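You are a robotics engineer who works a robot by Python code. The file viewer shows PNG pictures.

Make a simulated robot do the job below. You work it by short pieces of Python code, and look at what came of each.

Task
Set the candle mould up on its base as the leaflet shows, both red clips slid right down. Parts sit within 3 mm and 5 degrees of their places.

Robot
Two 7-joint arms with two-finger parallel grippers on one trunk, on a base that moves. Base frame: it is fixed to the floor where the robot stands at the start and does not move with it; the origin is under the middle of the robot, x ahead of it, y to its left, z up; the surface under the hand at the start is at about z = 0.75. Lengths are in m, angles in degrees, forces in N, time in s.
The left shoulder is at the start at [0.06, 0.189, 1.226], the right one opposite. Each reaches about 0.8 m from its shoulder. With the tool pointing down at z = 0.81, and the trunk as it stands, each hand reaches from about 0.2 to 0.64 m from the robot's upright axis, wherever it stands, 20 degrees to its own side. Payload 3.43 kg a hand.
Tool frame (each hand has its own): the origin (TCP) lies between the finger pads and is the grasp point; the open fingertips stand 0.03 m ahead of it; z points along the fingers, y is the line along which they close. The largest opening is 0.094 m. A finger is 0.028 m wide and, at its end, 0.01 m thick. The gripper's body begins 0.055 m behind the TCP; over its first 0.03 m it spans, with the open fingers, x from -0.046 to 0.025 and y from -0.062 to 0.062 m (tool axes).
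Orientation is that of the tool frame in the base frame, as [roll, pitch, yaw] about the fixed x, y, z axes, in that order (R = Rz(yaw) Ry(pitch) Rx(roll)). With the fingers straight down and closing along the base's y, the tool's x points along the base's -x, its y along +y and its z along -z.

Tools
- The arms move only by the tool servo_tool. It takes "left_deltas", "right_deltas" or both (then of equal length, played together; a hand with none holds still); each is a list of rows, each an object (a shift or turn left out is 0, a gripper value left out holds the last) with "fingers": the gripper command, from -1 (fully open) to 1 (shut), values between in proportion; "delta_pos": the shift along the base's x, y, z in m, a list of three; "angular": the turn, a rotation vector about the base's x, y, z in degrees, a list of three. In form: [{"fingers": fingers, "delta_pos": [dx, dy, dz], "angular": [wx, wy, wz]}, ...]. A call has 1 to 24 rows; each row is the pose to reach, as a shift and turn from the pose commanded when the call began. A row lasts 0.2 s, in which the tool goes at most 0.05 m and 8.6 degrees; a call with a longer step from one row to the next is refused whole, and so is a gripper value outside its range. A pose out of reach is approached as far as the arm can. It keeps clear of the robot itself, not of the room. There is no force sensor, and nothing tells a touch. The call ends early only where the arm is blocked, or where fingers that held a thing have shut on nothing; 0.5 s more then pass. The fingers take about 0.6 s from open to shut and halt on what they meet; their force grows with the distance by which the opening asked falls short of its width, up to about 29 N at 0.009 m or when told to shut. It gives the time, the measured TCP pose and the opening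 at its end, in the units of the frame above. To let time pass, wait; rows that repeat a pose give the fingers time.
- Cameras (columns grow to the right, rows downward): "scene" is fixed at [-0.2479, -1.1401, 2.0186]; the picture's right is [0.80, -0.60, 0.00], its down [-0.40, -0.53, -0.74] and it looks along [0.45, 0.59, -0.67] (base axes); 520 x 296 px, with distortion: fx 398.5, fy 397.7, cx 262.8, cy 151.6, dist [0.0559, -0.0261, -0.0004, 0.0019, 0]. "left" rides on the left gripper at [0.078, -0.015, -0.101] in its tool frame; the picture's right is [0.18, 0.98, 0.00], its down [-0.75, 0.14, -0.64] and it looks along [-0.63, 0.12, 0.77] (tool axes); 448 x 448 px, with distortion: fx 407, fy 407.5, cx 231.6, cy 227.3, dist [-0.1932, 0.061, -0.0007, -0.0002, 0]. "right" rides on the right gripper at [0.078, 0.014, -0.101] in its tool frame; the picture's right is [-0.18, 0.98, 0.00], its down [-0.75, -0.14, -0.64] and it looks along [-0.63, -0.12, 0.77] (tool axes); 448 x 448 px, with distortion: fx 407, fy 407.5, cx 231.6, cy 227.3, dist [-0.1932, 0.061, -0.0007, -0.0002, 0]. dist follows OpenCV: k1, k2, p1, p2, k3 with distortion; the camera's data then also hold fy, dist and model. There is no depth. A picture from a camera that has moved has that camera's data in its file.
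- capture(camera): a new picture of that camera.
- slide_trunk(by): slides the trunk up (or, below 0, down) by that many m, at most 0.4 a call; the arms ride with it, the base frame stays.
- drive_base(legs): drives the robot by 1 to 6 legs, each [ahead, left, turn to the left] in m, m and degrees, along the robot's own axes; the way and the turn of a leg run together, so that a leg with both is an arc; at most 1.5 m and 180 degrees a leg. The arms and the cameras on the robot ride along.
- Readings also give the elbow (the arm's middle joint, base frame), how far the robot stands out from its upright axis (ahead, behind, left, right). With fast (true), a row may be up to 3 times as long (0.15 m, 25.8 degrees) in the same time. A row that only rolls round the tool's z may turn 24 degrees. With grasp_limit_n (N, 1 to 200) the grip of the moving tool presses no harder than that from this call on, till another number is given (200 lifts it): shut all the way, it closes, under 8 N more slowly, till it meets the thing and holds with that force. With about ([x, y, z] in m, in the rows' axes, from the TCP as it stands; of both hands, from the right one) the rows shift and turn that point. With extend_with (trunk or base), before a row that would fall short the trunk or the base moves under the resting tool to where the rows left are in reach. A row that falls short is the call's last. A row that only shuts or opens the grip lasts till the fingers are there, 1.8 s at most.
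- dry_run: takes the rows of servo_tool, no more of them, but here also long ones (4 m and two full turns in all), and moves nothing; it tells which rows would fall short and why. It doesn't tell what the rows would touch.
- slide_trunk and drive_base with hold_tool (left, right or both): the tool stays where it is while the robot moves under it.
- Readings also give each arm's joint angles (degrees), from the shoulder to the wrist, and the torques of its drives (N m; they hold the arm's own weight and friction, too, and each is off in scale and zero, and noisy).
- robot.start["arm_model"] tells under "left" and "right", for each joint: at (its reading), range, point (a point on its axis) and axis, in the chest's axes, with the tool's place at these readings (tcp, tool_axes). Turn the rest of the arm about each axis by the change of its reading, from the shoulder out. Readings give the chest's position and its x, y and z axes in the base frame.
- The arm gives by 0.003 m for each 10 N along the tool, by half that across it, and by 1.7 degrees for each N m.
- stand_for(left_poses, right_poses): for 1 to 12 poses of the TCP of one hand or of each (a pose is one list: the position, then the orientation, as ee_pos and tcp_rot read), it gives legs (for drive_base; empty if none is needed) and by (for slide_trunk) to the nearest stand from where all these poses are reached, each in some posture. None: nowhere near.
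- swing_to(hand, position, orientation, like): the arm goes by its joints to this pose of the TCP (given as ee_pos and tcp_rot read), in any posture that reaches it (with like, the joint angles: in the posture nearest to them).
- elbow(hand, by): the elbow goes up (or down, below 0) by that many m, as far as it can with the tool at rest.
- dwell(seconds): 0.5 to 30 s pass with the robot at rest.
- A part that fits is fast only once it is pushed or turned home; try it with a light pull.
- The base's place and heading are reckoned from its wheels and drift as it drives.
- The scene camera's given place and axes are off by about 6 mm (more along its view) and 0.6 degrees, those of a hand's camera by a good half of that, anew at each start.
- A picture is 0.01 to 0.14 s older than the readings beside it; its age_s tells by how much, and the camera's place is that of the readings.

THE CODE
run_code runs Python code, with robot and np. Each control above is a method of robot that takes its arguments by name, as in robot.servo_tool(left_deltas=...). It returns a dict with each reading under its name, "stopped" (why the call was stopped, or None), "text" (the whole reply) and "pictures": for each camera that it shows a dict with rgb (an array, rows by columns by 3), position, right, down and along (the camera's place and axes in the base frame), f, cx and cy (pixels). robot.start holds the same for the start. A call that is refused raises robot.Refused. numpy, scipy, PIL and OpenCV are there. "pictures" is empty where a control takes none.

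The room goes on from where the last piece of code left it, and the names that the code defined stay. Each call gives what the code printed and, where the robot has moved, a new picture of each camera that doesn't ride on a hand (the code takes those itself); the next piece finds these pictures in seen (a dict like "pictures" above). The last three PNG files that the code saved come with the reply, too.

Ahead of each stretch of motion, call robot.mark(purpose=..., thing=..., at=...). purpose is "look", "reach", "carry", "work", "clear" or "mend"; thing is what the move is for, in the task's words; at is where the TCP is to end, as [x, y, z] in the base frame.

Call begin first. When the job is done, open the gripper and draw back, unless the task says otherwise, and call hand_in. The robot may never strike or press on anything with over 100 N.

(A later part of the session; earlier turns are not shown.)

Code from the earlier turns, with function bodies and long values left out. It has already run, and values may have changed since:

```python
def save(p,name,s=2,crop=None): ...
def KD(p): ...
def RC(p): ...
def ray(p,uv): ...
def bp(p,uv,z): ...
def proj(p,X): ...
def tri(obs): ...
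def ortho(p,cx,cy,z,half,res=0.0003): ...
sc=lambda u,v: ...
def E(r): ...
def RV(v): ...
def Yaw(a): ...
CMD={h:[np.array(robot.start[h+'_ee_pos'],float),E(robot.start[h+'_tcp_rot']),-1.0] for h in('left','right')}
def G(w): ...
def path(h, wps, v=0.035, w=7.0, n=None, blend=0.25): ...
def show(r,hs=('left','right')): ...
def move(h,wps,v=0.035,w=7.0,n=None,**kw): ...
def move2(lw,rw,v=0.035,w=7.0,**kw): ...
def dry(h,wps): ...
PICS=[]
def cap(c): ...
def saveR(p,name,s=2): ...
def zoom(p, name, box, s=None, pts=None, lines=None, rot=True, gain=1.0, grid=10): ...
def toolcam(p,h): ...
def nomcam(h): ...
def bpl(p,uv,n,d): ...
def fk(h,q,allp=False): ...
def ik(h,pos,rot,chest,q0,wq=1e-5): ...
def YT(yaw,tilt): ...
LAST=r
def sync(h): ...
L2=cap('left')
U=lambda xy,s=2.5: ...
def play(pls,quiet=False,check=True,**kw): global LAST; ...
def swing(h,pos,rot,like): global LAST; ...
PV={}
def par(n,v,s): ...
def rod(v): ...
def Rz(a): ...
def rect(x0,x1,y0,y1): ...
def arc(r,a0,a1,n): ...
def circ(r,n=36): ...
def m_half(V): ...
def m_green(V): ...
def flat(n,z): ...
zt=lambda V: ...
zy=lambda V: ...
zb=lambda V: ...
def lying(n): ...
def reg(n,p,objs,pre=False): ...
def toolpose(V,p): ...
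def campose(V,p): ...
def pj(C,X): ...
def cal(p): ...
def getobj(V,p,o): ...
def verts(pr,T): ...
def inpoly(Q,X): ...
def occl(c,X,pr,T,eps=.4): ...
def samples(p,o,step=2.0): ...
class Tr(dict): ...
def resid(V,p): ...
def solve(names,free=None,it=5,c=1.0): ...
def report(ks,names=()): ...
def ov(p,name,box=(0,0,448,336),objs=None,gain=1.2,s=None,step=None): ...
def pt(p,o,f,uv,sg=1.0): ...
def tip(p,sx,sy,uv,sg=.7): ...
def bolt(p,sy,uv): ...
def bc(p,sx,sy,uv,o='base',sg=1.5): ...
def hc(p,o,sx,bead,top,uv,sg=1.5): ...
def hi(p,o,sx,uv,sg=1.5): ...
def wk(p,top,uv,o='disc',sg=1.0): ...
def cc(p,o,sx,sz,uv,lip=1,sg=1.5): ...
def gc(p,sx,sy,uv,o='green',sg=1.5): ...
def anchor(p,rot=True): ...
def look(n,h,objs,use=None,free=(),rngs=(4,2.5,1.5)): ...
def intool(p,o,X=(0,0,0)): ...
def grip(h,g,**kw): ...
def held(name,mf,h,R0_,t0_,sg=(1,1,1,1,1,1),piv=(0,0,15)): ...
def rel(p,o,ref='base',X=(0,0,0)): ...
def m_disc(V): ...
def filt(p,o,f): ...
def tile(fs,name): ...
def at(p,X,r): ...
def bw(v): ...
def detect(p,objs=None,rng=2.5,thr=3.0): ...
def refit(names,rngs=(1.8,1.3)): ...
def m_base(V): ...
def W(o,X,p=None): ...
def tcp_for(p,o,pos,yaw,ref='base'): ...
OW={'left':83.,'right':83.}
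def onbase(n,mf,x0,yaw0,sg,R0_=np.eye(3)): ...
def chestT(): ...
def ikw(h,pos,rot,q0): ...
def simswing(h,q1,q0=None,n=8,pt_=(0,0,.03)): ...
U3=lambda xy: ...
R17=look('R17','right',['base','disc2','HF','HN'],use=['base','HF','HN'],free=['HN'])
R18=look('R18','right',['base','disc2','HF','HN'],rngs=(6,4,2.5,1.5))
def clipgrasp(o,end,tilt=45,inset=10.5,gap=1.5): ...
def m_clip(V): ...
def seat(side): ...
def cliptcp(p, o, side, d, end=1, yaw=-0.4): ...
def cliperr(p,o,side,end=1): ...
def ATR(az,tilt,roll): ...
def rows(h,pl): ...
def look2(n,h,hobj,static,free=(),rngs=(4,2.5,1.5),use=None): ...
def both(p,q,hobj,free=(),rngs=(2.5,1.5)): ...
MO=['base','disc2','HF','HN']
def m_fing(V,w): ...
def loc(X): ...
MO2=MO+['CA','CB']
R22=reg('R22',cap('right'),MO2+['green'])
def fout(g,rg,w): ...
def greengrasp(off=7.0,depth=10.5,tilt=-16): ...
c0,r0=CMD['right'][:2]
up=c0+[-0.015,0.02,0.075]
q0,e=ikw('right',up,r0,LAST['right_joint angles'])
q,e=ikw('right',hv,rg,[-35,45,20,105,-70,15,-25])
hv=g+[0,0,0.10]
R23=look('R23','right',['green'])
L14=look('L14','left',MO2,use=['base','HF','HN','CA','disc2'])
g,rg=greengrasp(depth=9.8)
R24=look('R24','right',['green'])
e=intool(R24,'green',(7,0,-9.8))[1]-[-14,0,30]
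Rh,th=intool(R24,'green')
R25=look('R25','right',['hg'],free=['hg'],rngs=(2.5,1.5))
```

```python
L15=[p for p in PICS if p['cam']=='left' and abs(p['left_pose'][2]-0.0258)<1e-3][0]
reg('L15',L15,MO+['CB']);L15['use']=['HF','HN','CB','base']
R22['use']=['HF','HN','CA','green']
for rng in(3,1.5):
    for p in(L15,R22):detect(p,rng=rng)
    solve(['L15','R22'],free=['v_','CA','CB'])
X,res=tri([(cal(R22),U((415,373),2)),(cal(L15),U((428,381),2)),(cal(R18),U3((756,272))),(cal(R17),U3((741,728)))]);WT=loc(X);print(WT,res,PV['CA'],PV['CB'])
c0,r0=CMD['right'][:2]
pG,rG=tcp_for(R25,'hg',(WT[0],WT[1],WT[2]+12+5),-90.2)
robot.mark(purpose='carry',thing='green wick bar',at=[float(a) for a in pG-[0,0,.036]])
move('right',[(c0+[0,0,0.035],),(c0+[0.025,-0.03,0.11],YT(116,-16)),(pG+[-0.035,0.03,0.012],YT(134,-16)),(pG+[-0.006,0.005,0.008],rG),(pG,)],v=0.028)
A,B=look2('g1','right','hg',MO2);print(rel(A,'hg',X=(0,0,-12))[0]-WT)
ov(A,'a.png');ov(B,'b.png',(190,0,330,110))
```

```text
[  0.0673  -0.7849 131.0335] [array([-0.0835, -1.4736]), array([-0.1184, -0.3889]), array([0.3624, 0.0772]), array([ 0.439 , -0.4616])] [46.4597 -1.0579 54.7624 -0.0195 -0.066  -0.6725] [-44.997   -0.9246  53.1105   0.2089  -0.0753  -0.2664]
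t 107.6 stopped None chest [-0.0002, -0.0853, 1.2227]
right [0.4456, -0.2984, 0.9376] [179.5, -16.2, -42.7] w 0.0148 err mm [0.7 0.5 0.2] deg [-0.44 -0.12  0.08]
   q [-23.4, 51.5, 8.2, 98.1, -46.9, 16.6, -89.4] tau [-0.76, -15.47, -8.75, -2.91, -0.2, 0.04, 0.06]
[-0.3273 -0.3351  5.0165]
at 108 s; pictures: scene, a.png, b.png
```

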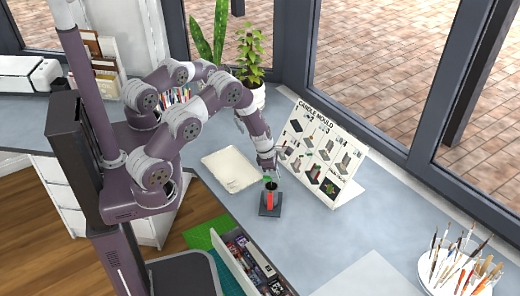

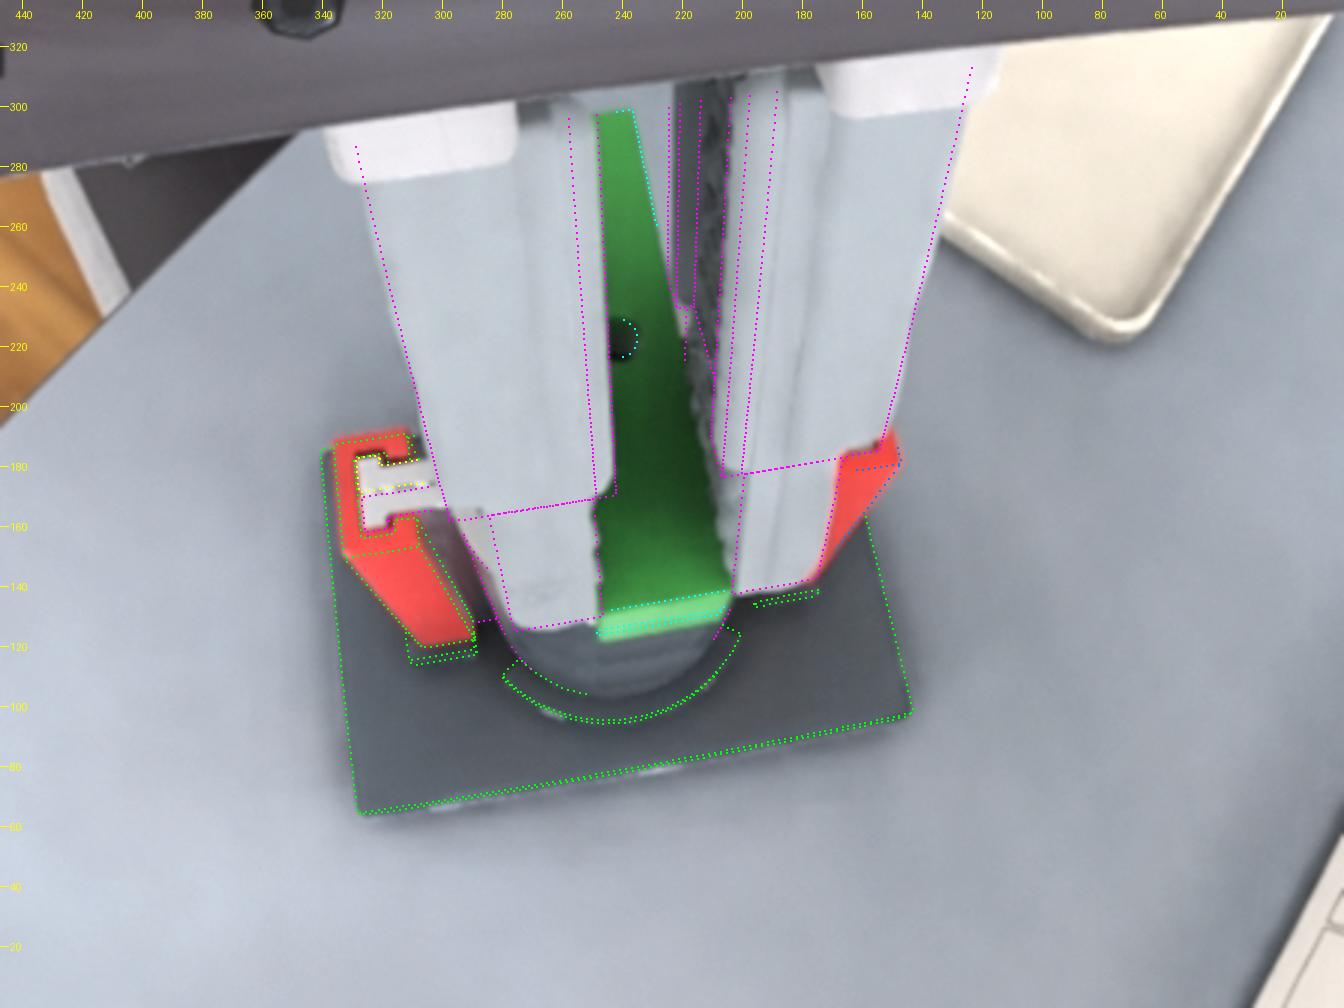

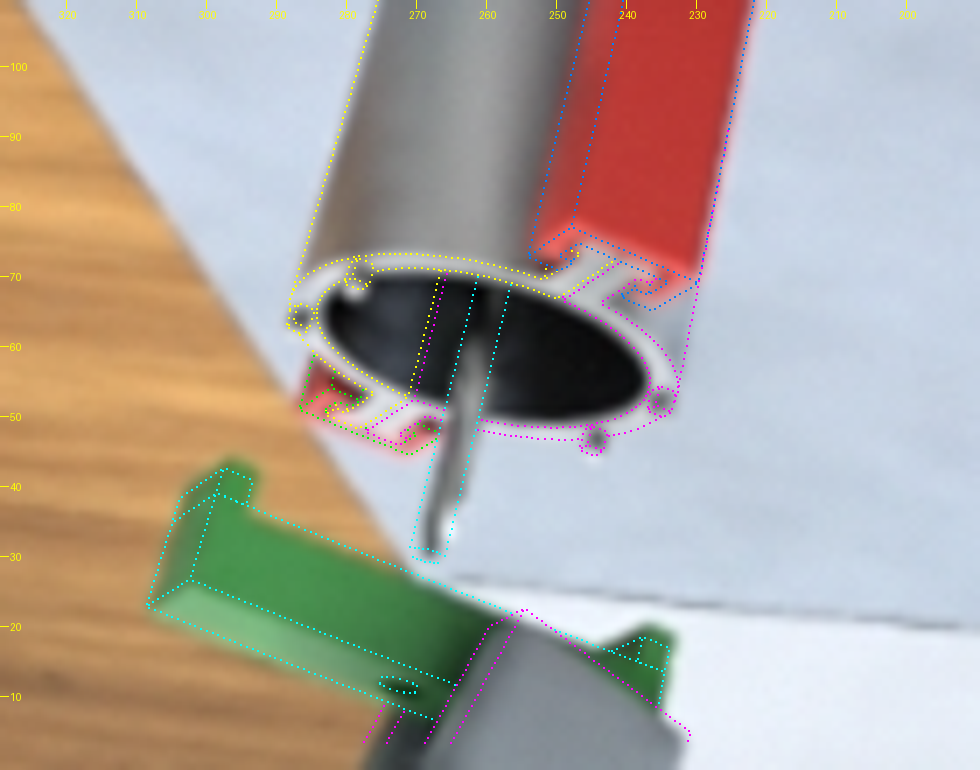

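```python
anchor(A)
p1,r1=tcp_for(A,'hg',(0.15,-0.8,WT[2]+12+1),-90.2);p2,_=tcp_for(A,'hg',(0.35,-0.85,120.5),-90.2)
move('right',[(p1,r1),(p2,)],v=0.006)
A,B=look2('g2','right','hg',MO2);print(rel(A,'hg',X=(0,0,-12)))
both(A,B,'hg');print(rel(A,'hg',X=(0,0,-12)))
ov(A,'a.png');ov(B,'b.png',(190,0,330,110))
```

```text
anchor right true-cmd mm [-0.05 -0.17  0.11] deg [-0.44 -0.16  0.13]
t 109.5 stopped None chest [-0.0002, -0.0853, 1.2227]
right [0.4444, -0.2991, 0.9094] [-180.0, -15.6, -42.9] w 0.0148 err mm [-0.8 -0.3 -0.5] deg [ 0.32 -0.    0.02]
   q [-23.0, 54.5, 10.9, 94.7, -51.2, 14.4, -85.0] tau [0.06, -15.88, -8.72, -2.87, -0.15, -0.03, 0.03]
(array([ -0.02,  -0.65, 108.88]), array([-89.89,  -0.26,   0.19]))
hg [-0.12 -0.16 -0.13  0.26 -0.38  0.23] +- [0.12 0.15 0.19 0.5  0.26 0.3 ]
v_g2l [2.26 1.47 0.24 0.19 0.1  0.02] +- [0.44 0.47 0.47 0.08 0.07 0.08]
v_g2r [ 0.4  -0.34 -0.31 -0.02  0.01  0.26] +- [0.09 0.08 0.13 0.05 0.06 0.06]
g2r pts [] edges 406 0.34
g2l pts [] edges 484 0.27
(array([  0.04,  -0.73, 108.9 ]), array([-89.83,  -0.44,   0.38]))
at 109 s; pictures: scene, a.png, b.png
```

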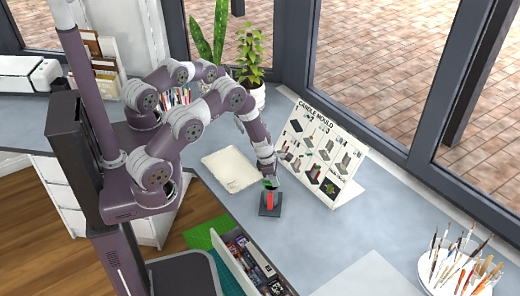

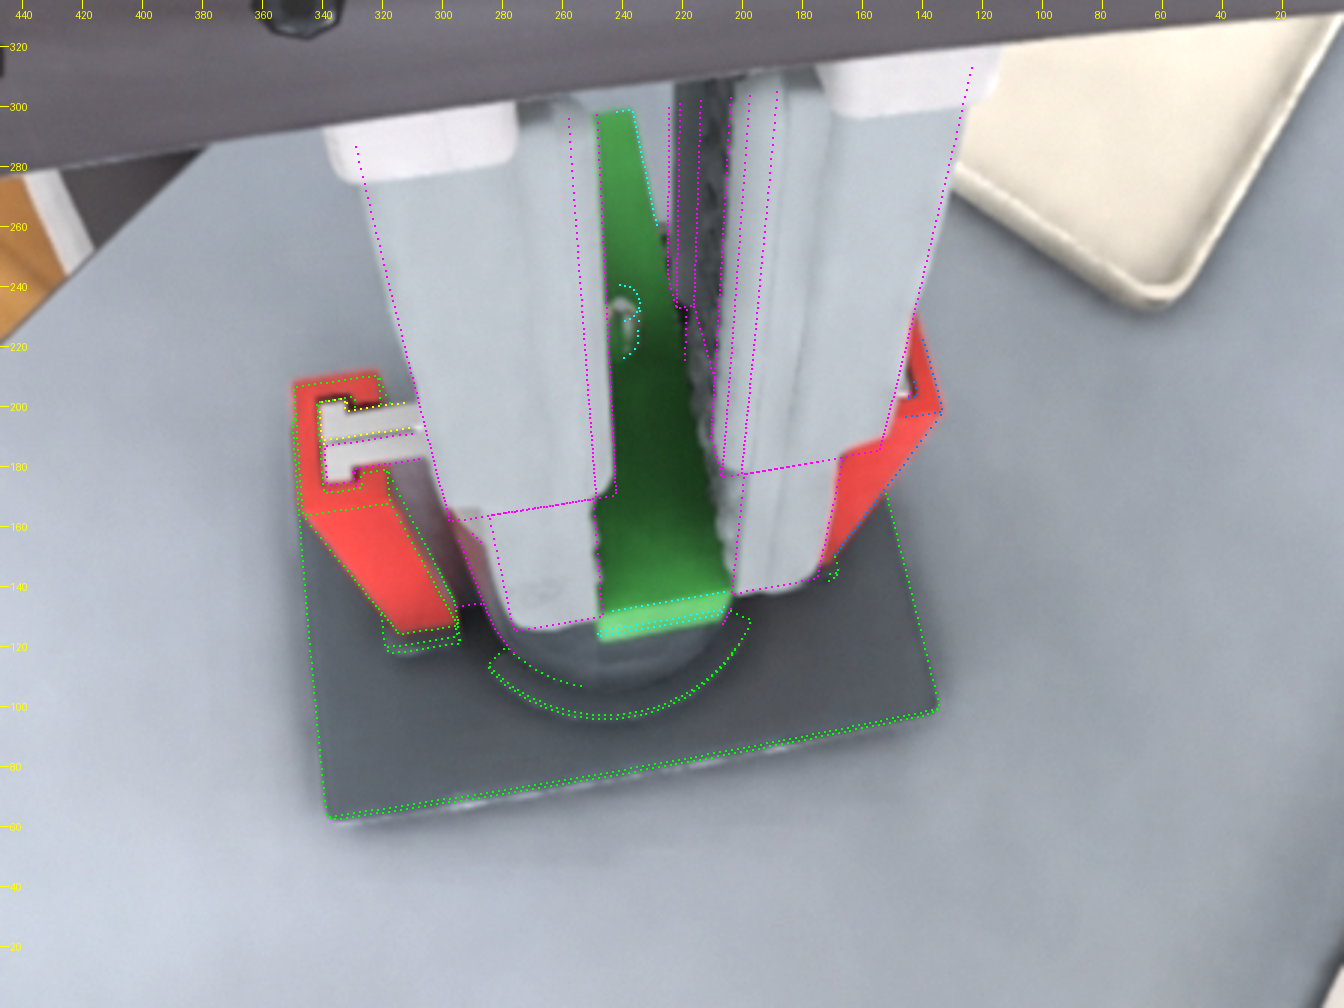

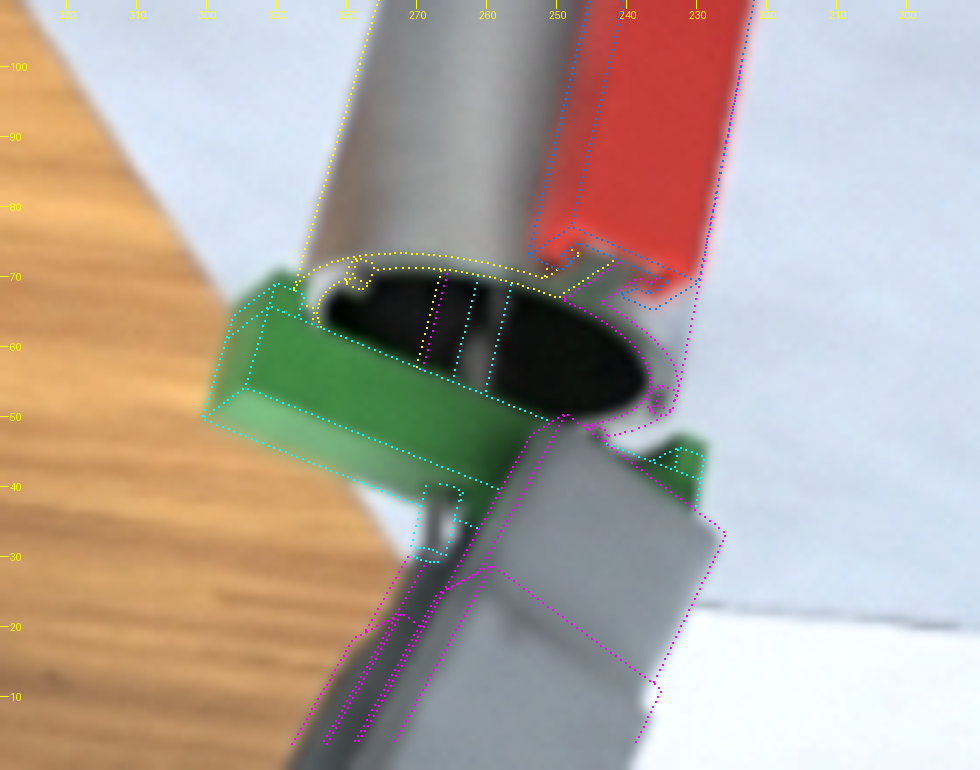

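```python
anchor(A);c0=CMD['right'][0]
move('right',[(c0+bw([0.4,-0.15,-3]),),(c0+bw([0.4,-0.15,-8.9]),)],n=4)
A,B=look2('g3','right','hg',MO2);both(A,B,'hg');print(rel(A,'hg',X=(0,0,-12)),rel(A,'hg',X=(26,0,-12))[0],rel(A,'hg',X=(-26,0,-12))[0])
ov(A,'a.png');ov(B,'b.png',(190,0,330,110));zoom(B,'c.png',(200,10,320,110),rot=False,gain=1.3)
```

```text
anchor right true-cmd mm [-0.37 -0.27  0.29] deg [ 0.31 -0.04  0.31]
t 110.6 stopped None chest [-0.0003, -0.0853, 1.2227]
right [0.446, -0.2981, 0.9007] [-180.0, -15.7, -42.9] w 0.0148 err mm [ 0.8  0.7 -0.6] deg [-0.07 -0.04 -0.29]
   q [-23.1, 55.6, 11.8, 93.2, -52.8, 14.2, -83.4] tau [-1.13, -15.1, -8.14, -2.8, -0.05, -0.02, 0.03]
hg [-0.17 -0.29  0.01  0.08 -0.15  0.1 ] +- [0.12 0.16 0.19 0.51 0.28 0.3 ]
v_g3l [ 2.03  1.06 -0.33  0.17  0.09  0.03] +- [0.44 0.47 0.49 0.08 0.07 0.08]
v_g3r [-0.87 -0.91 -0.52  0.12 -0.02  0.2 ] +- [0.07 0.07 0.11 0.05 0.05 0.06]
g3r pts [] edges 433 0.38
g3l pts [] edges 470 0.26
(array([ 0.44, -1.05, 99.69]), array([-89.84,  -0.29,   0.21])) [  0.51 -27.05  99.6 ] [ 0.37 24.95 99.78]
at 111 s; pictures: scene, a.png, b.png, c.png
```

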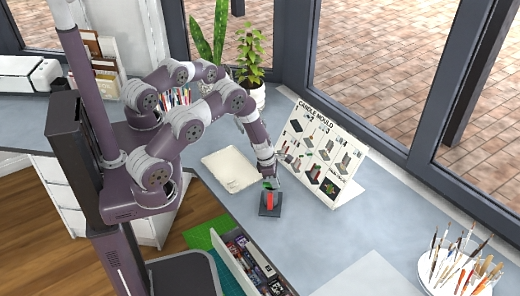

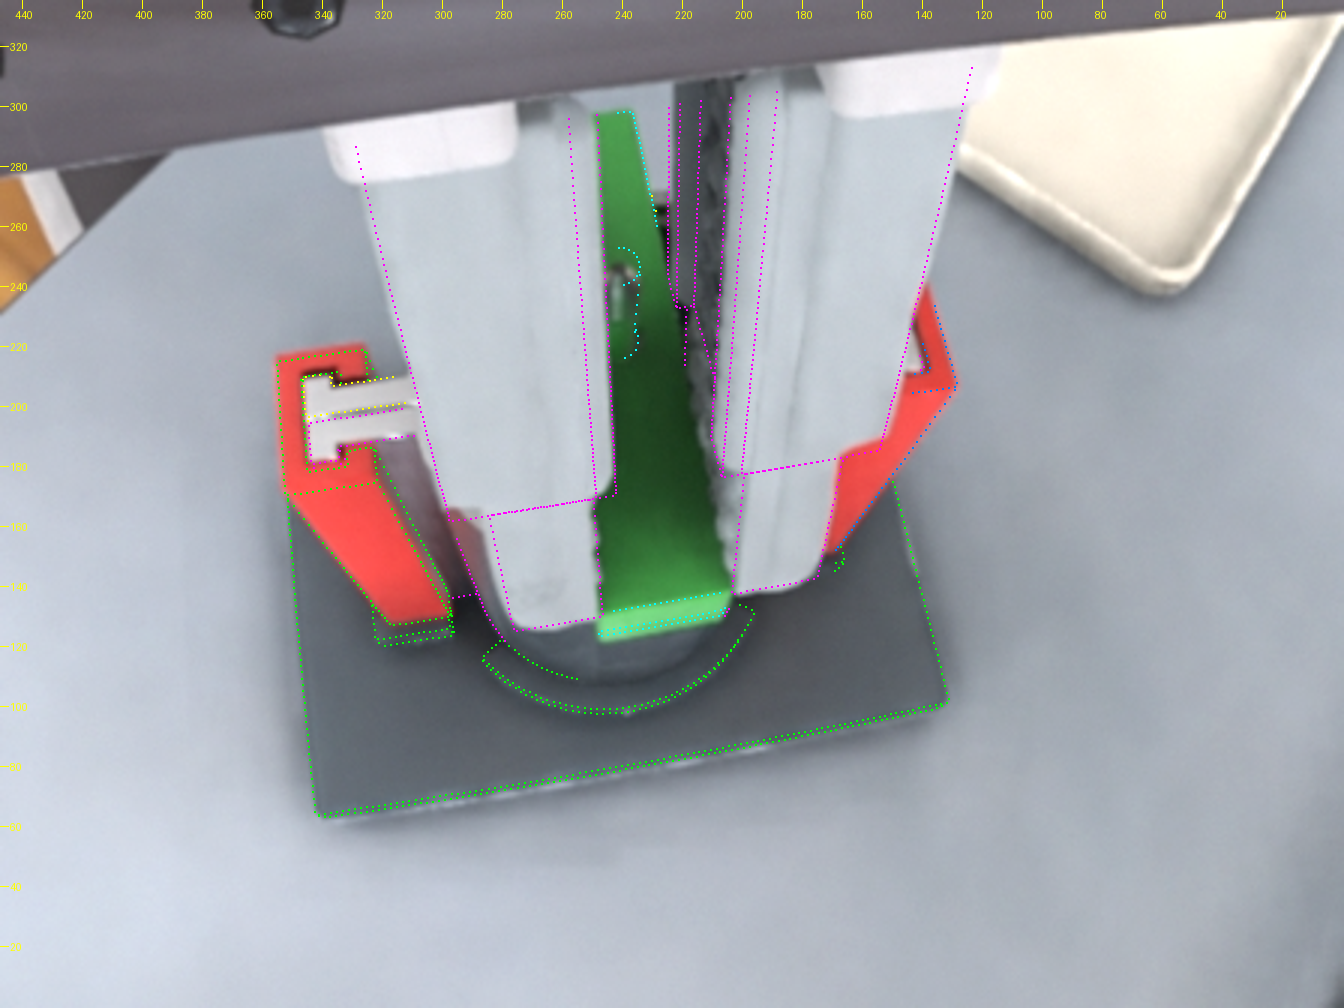

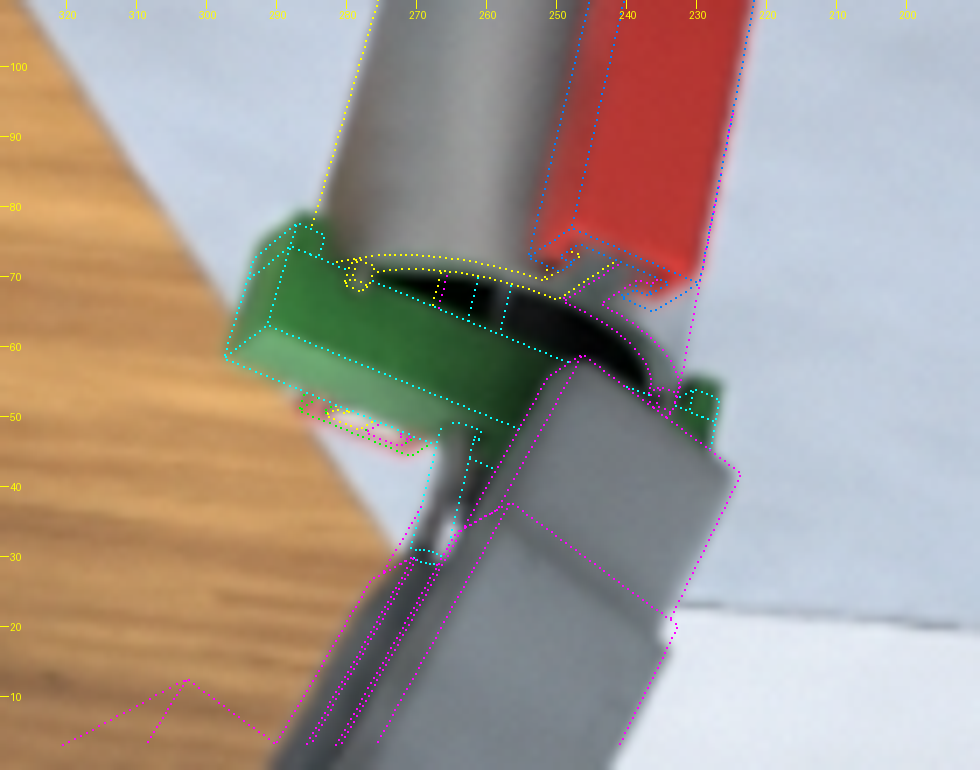

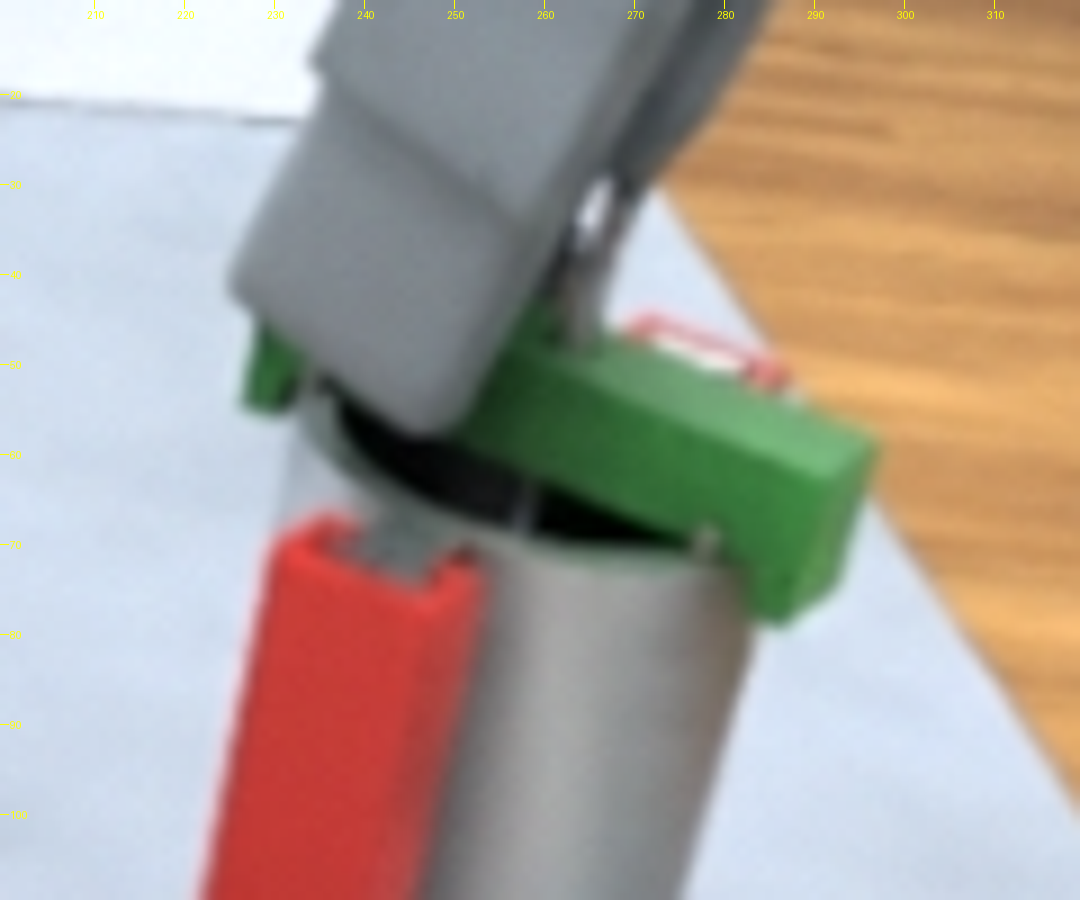

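```python
anchor(A);c0=CMD['right'][0];pe=c0+[0.012,-0.014,0.125]
robot.mark(purpose='clear',thing='green wick bar',at=[float(a) for a in pe])
grip('right',G(0.026),quiet=True)
move('right',[(c0+[0,0,0.04],None,G(0.06)),(c0+[0.005,-0.006,0.085],None,-1),(pe,YT(137,-10))],v=0.03)
onbase('GB',m_green,[0.4,-1,111.7],-90,[2,2,3,2,2,3])
FIN=MO2+['GB']
RF=look('RF','right',FIN,rngs=());LF=look('LF','left',FIN,rngs=())
for rng in(4,2.5,1.5):
    for p in(RF,LF):detect(p,rng=rng)
    ks=solve(['RF','LF'],free=['v_']+(['GB','CA','CB','HF','HN','disc2'] if rng<4 else []),it=3)
report(ks,['RF','LF']);print(rel(RF,'disc2'))
saveR(RF,'a.png',2.5);zoom(LF,'b.png',(160,10,320,210),rot=False,gain=1.2)
S=cap('scene');save(S,'c.png',3)
```

```text
anchor right true-cmd mm [ 0.03 -0.2  -0.1 ] deg [ 0.08 -0.   -0.09]
t 113.9 stopped None chest [-0.0003, -0.0854, 1.2227]
right [0.4586, -0.3125, 1.0265] [179.8, -10.0, -43.0] w 0.0937 err mm [1.4 0.5 0.3] deg [-0.14  0.13 -0.03]
   q [-19.4, 46.4, -2.5, 99.0, -13.9, 30.8, -126.1] tau [-0.31, -14.91, -9.14, -4.04, -0.15, -0.1, 0.04]
true-cmd mm [0.99 0.66 1.11] deg [-0.15  0.14 -0.05]
true-cmd mm [-1.48 -0.8   0.37] deg [-0.17 -0.16  0.36]
CA [46.88 -0.42 53.5   0.05 -0.09 -0.7 ] +- [0.2  0.18 0.28 0.17 0.2  0.7 ]
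CB [-45.02  -0.1   54.05  -0.12   0.05  -0.67] +- [0.2  0.27 0.36 0.23 0.21 0.84]
GB [  0.69  -0.56 111.58   0.28   0.08  -0.06] +- [0.18 0.2  0.18 0.27 0.46 0.17]
HF [ 0.65 -0.54  0.99 -0.02  0.    0.03] +- [0.17 0.2  0.13 0.09 0.08 0.18]
HN [ 0.61 -0.87  0.97 -0.02  0.01 -0.12] +- [0.21 0.19 0.13 0.09 0.09 0.18]
disc2 [ 435.58 -290.86   -0.  ] +- [0.27 0.46 0.01]
v_LF [ 1.41  1.33 -0.34  0.12  0.02  0.06] +- [0.49 0.5  0.52 0.08 0.08 0.09]
v_RF [-0.35 -0.92 -0.89  0.   -0.06  0.07] +- [0.34 0.38 0.31 0.08 0.08 0.09]
RF pts [] edges 661 0.32
LF pts [] edges 524 0.2
(array([-0.08, -0.95,  0.  ]), array([-47.13,   0.  ,  -0.  ]))
at 114 s; pictures: scene, a.png, b.png, c.png
```

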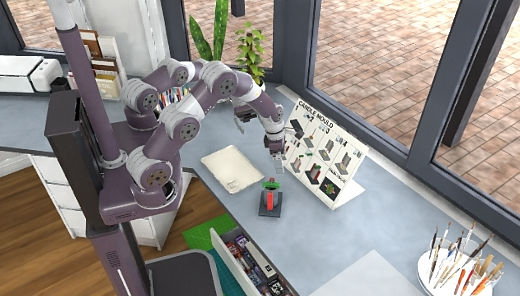

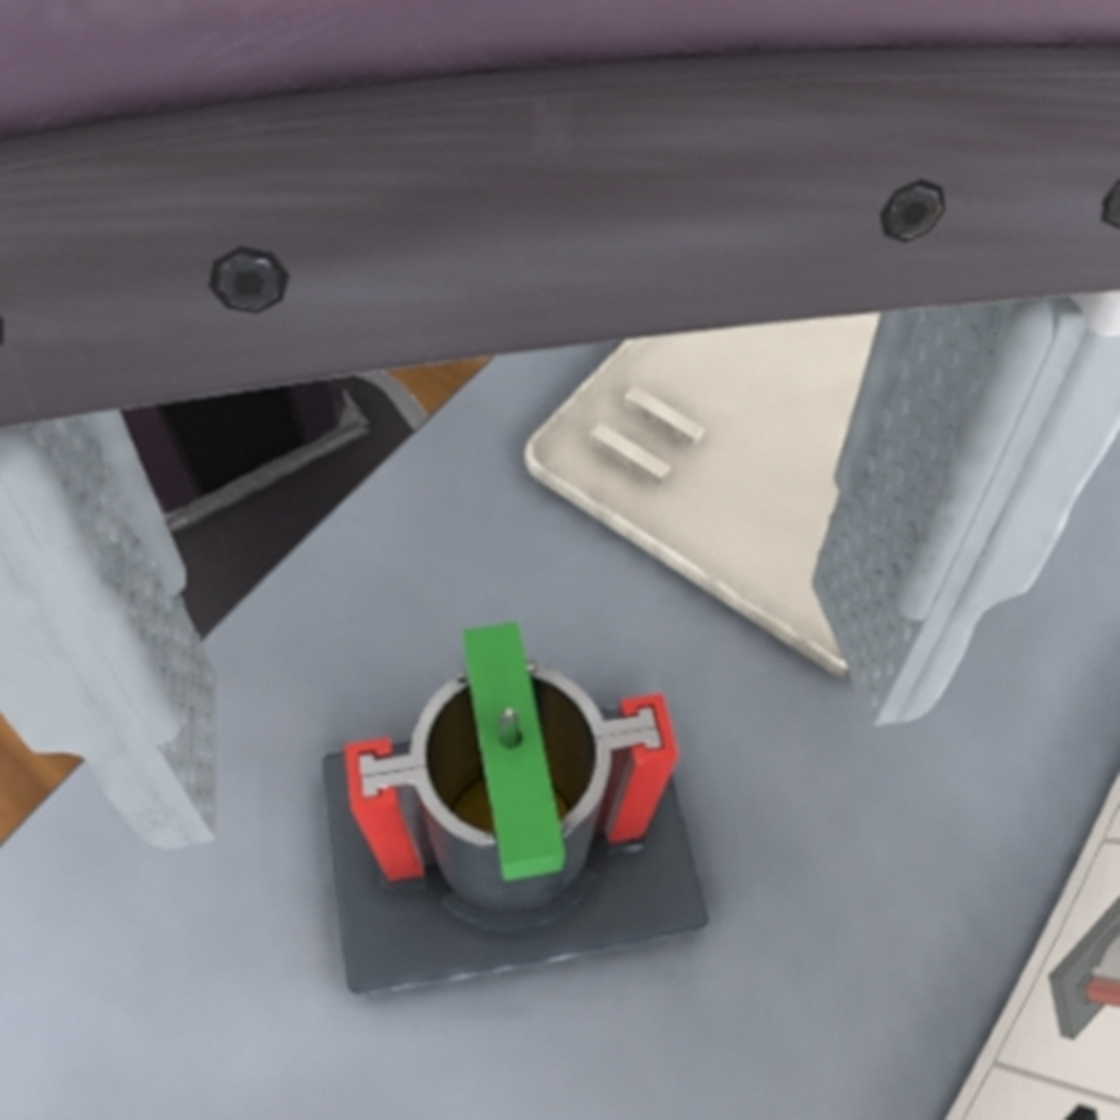

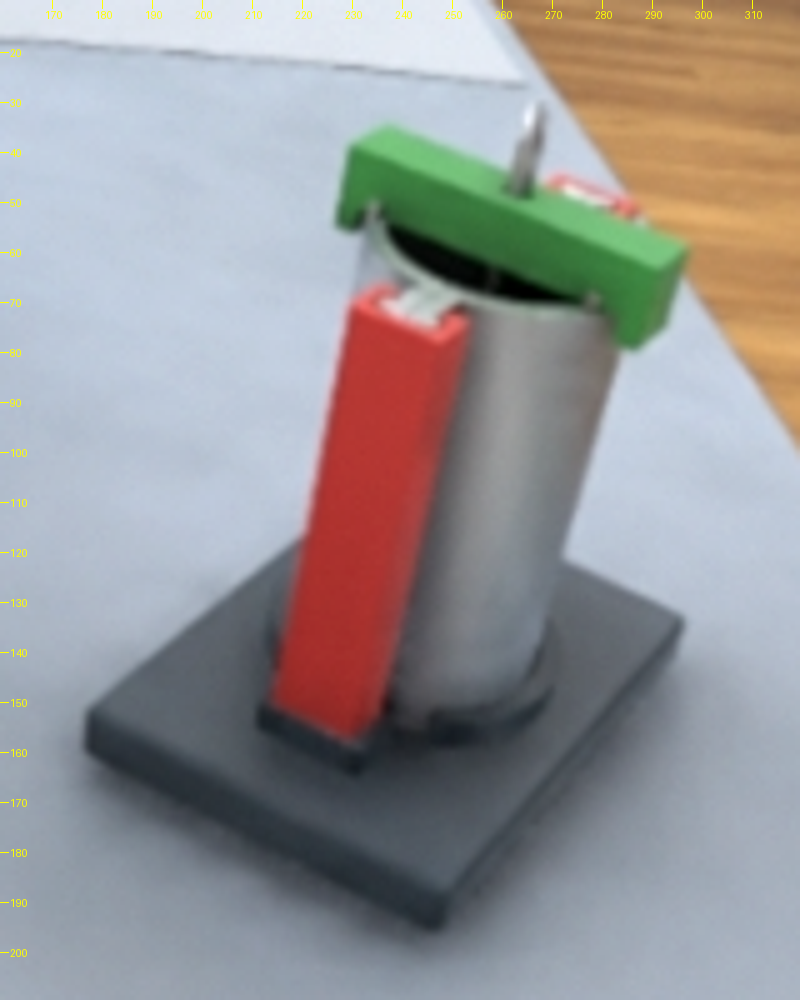

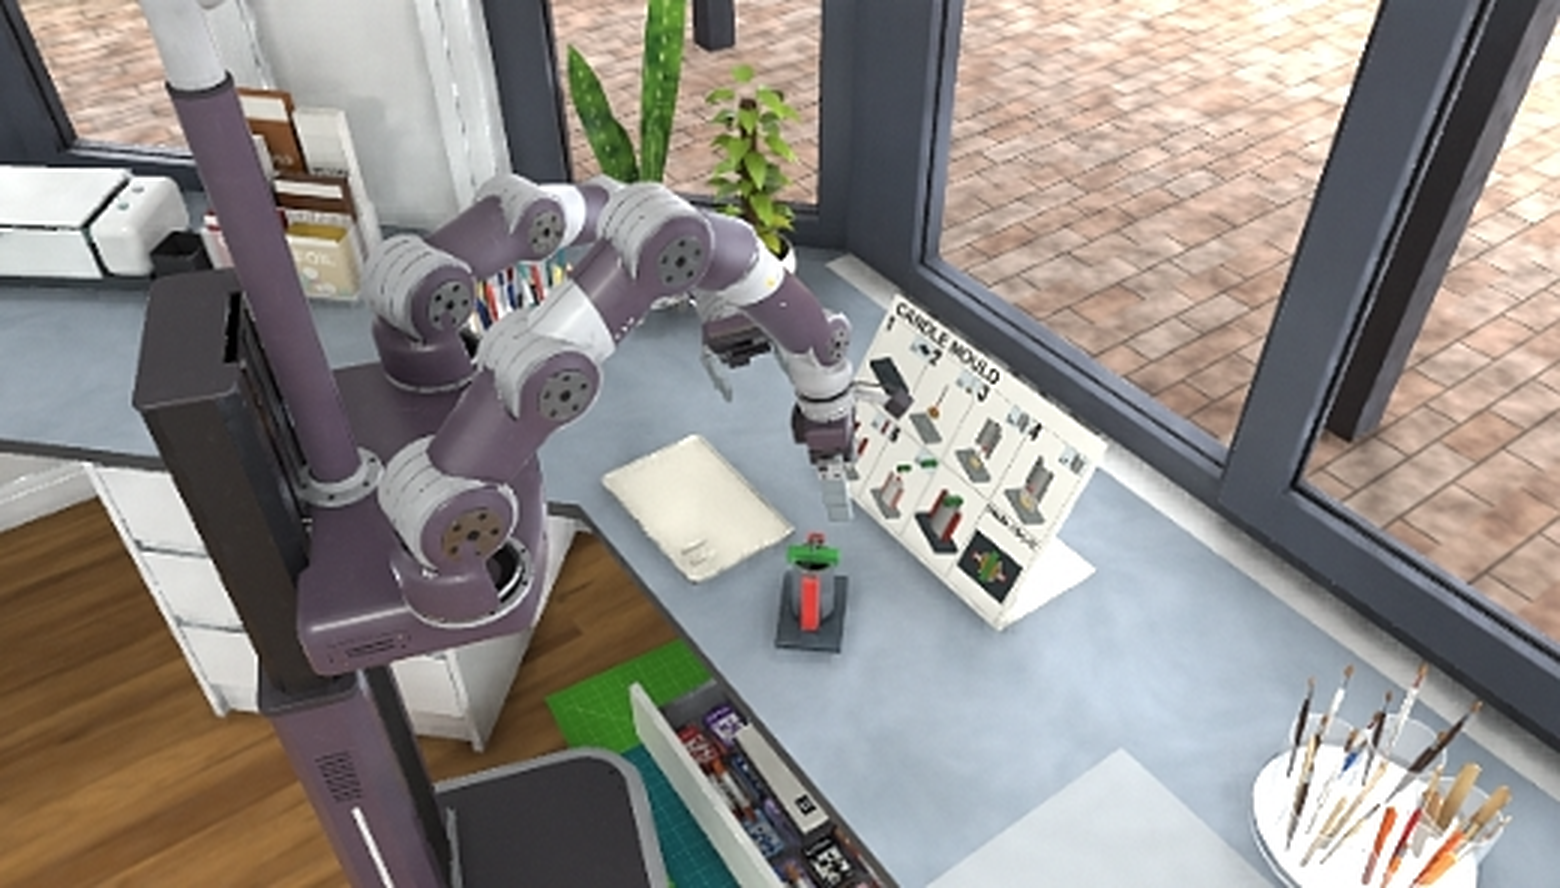

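Request:
hand_in()

```text
Handed in.
```

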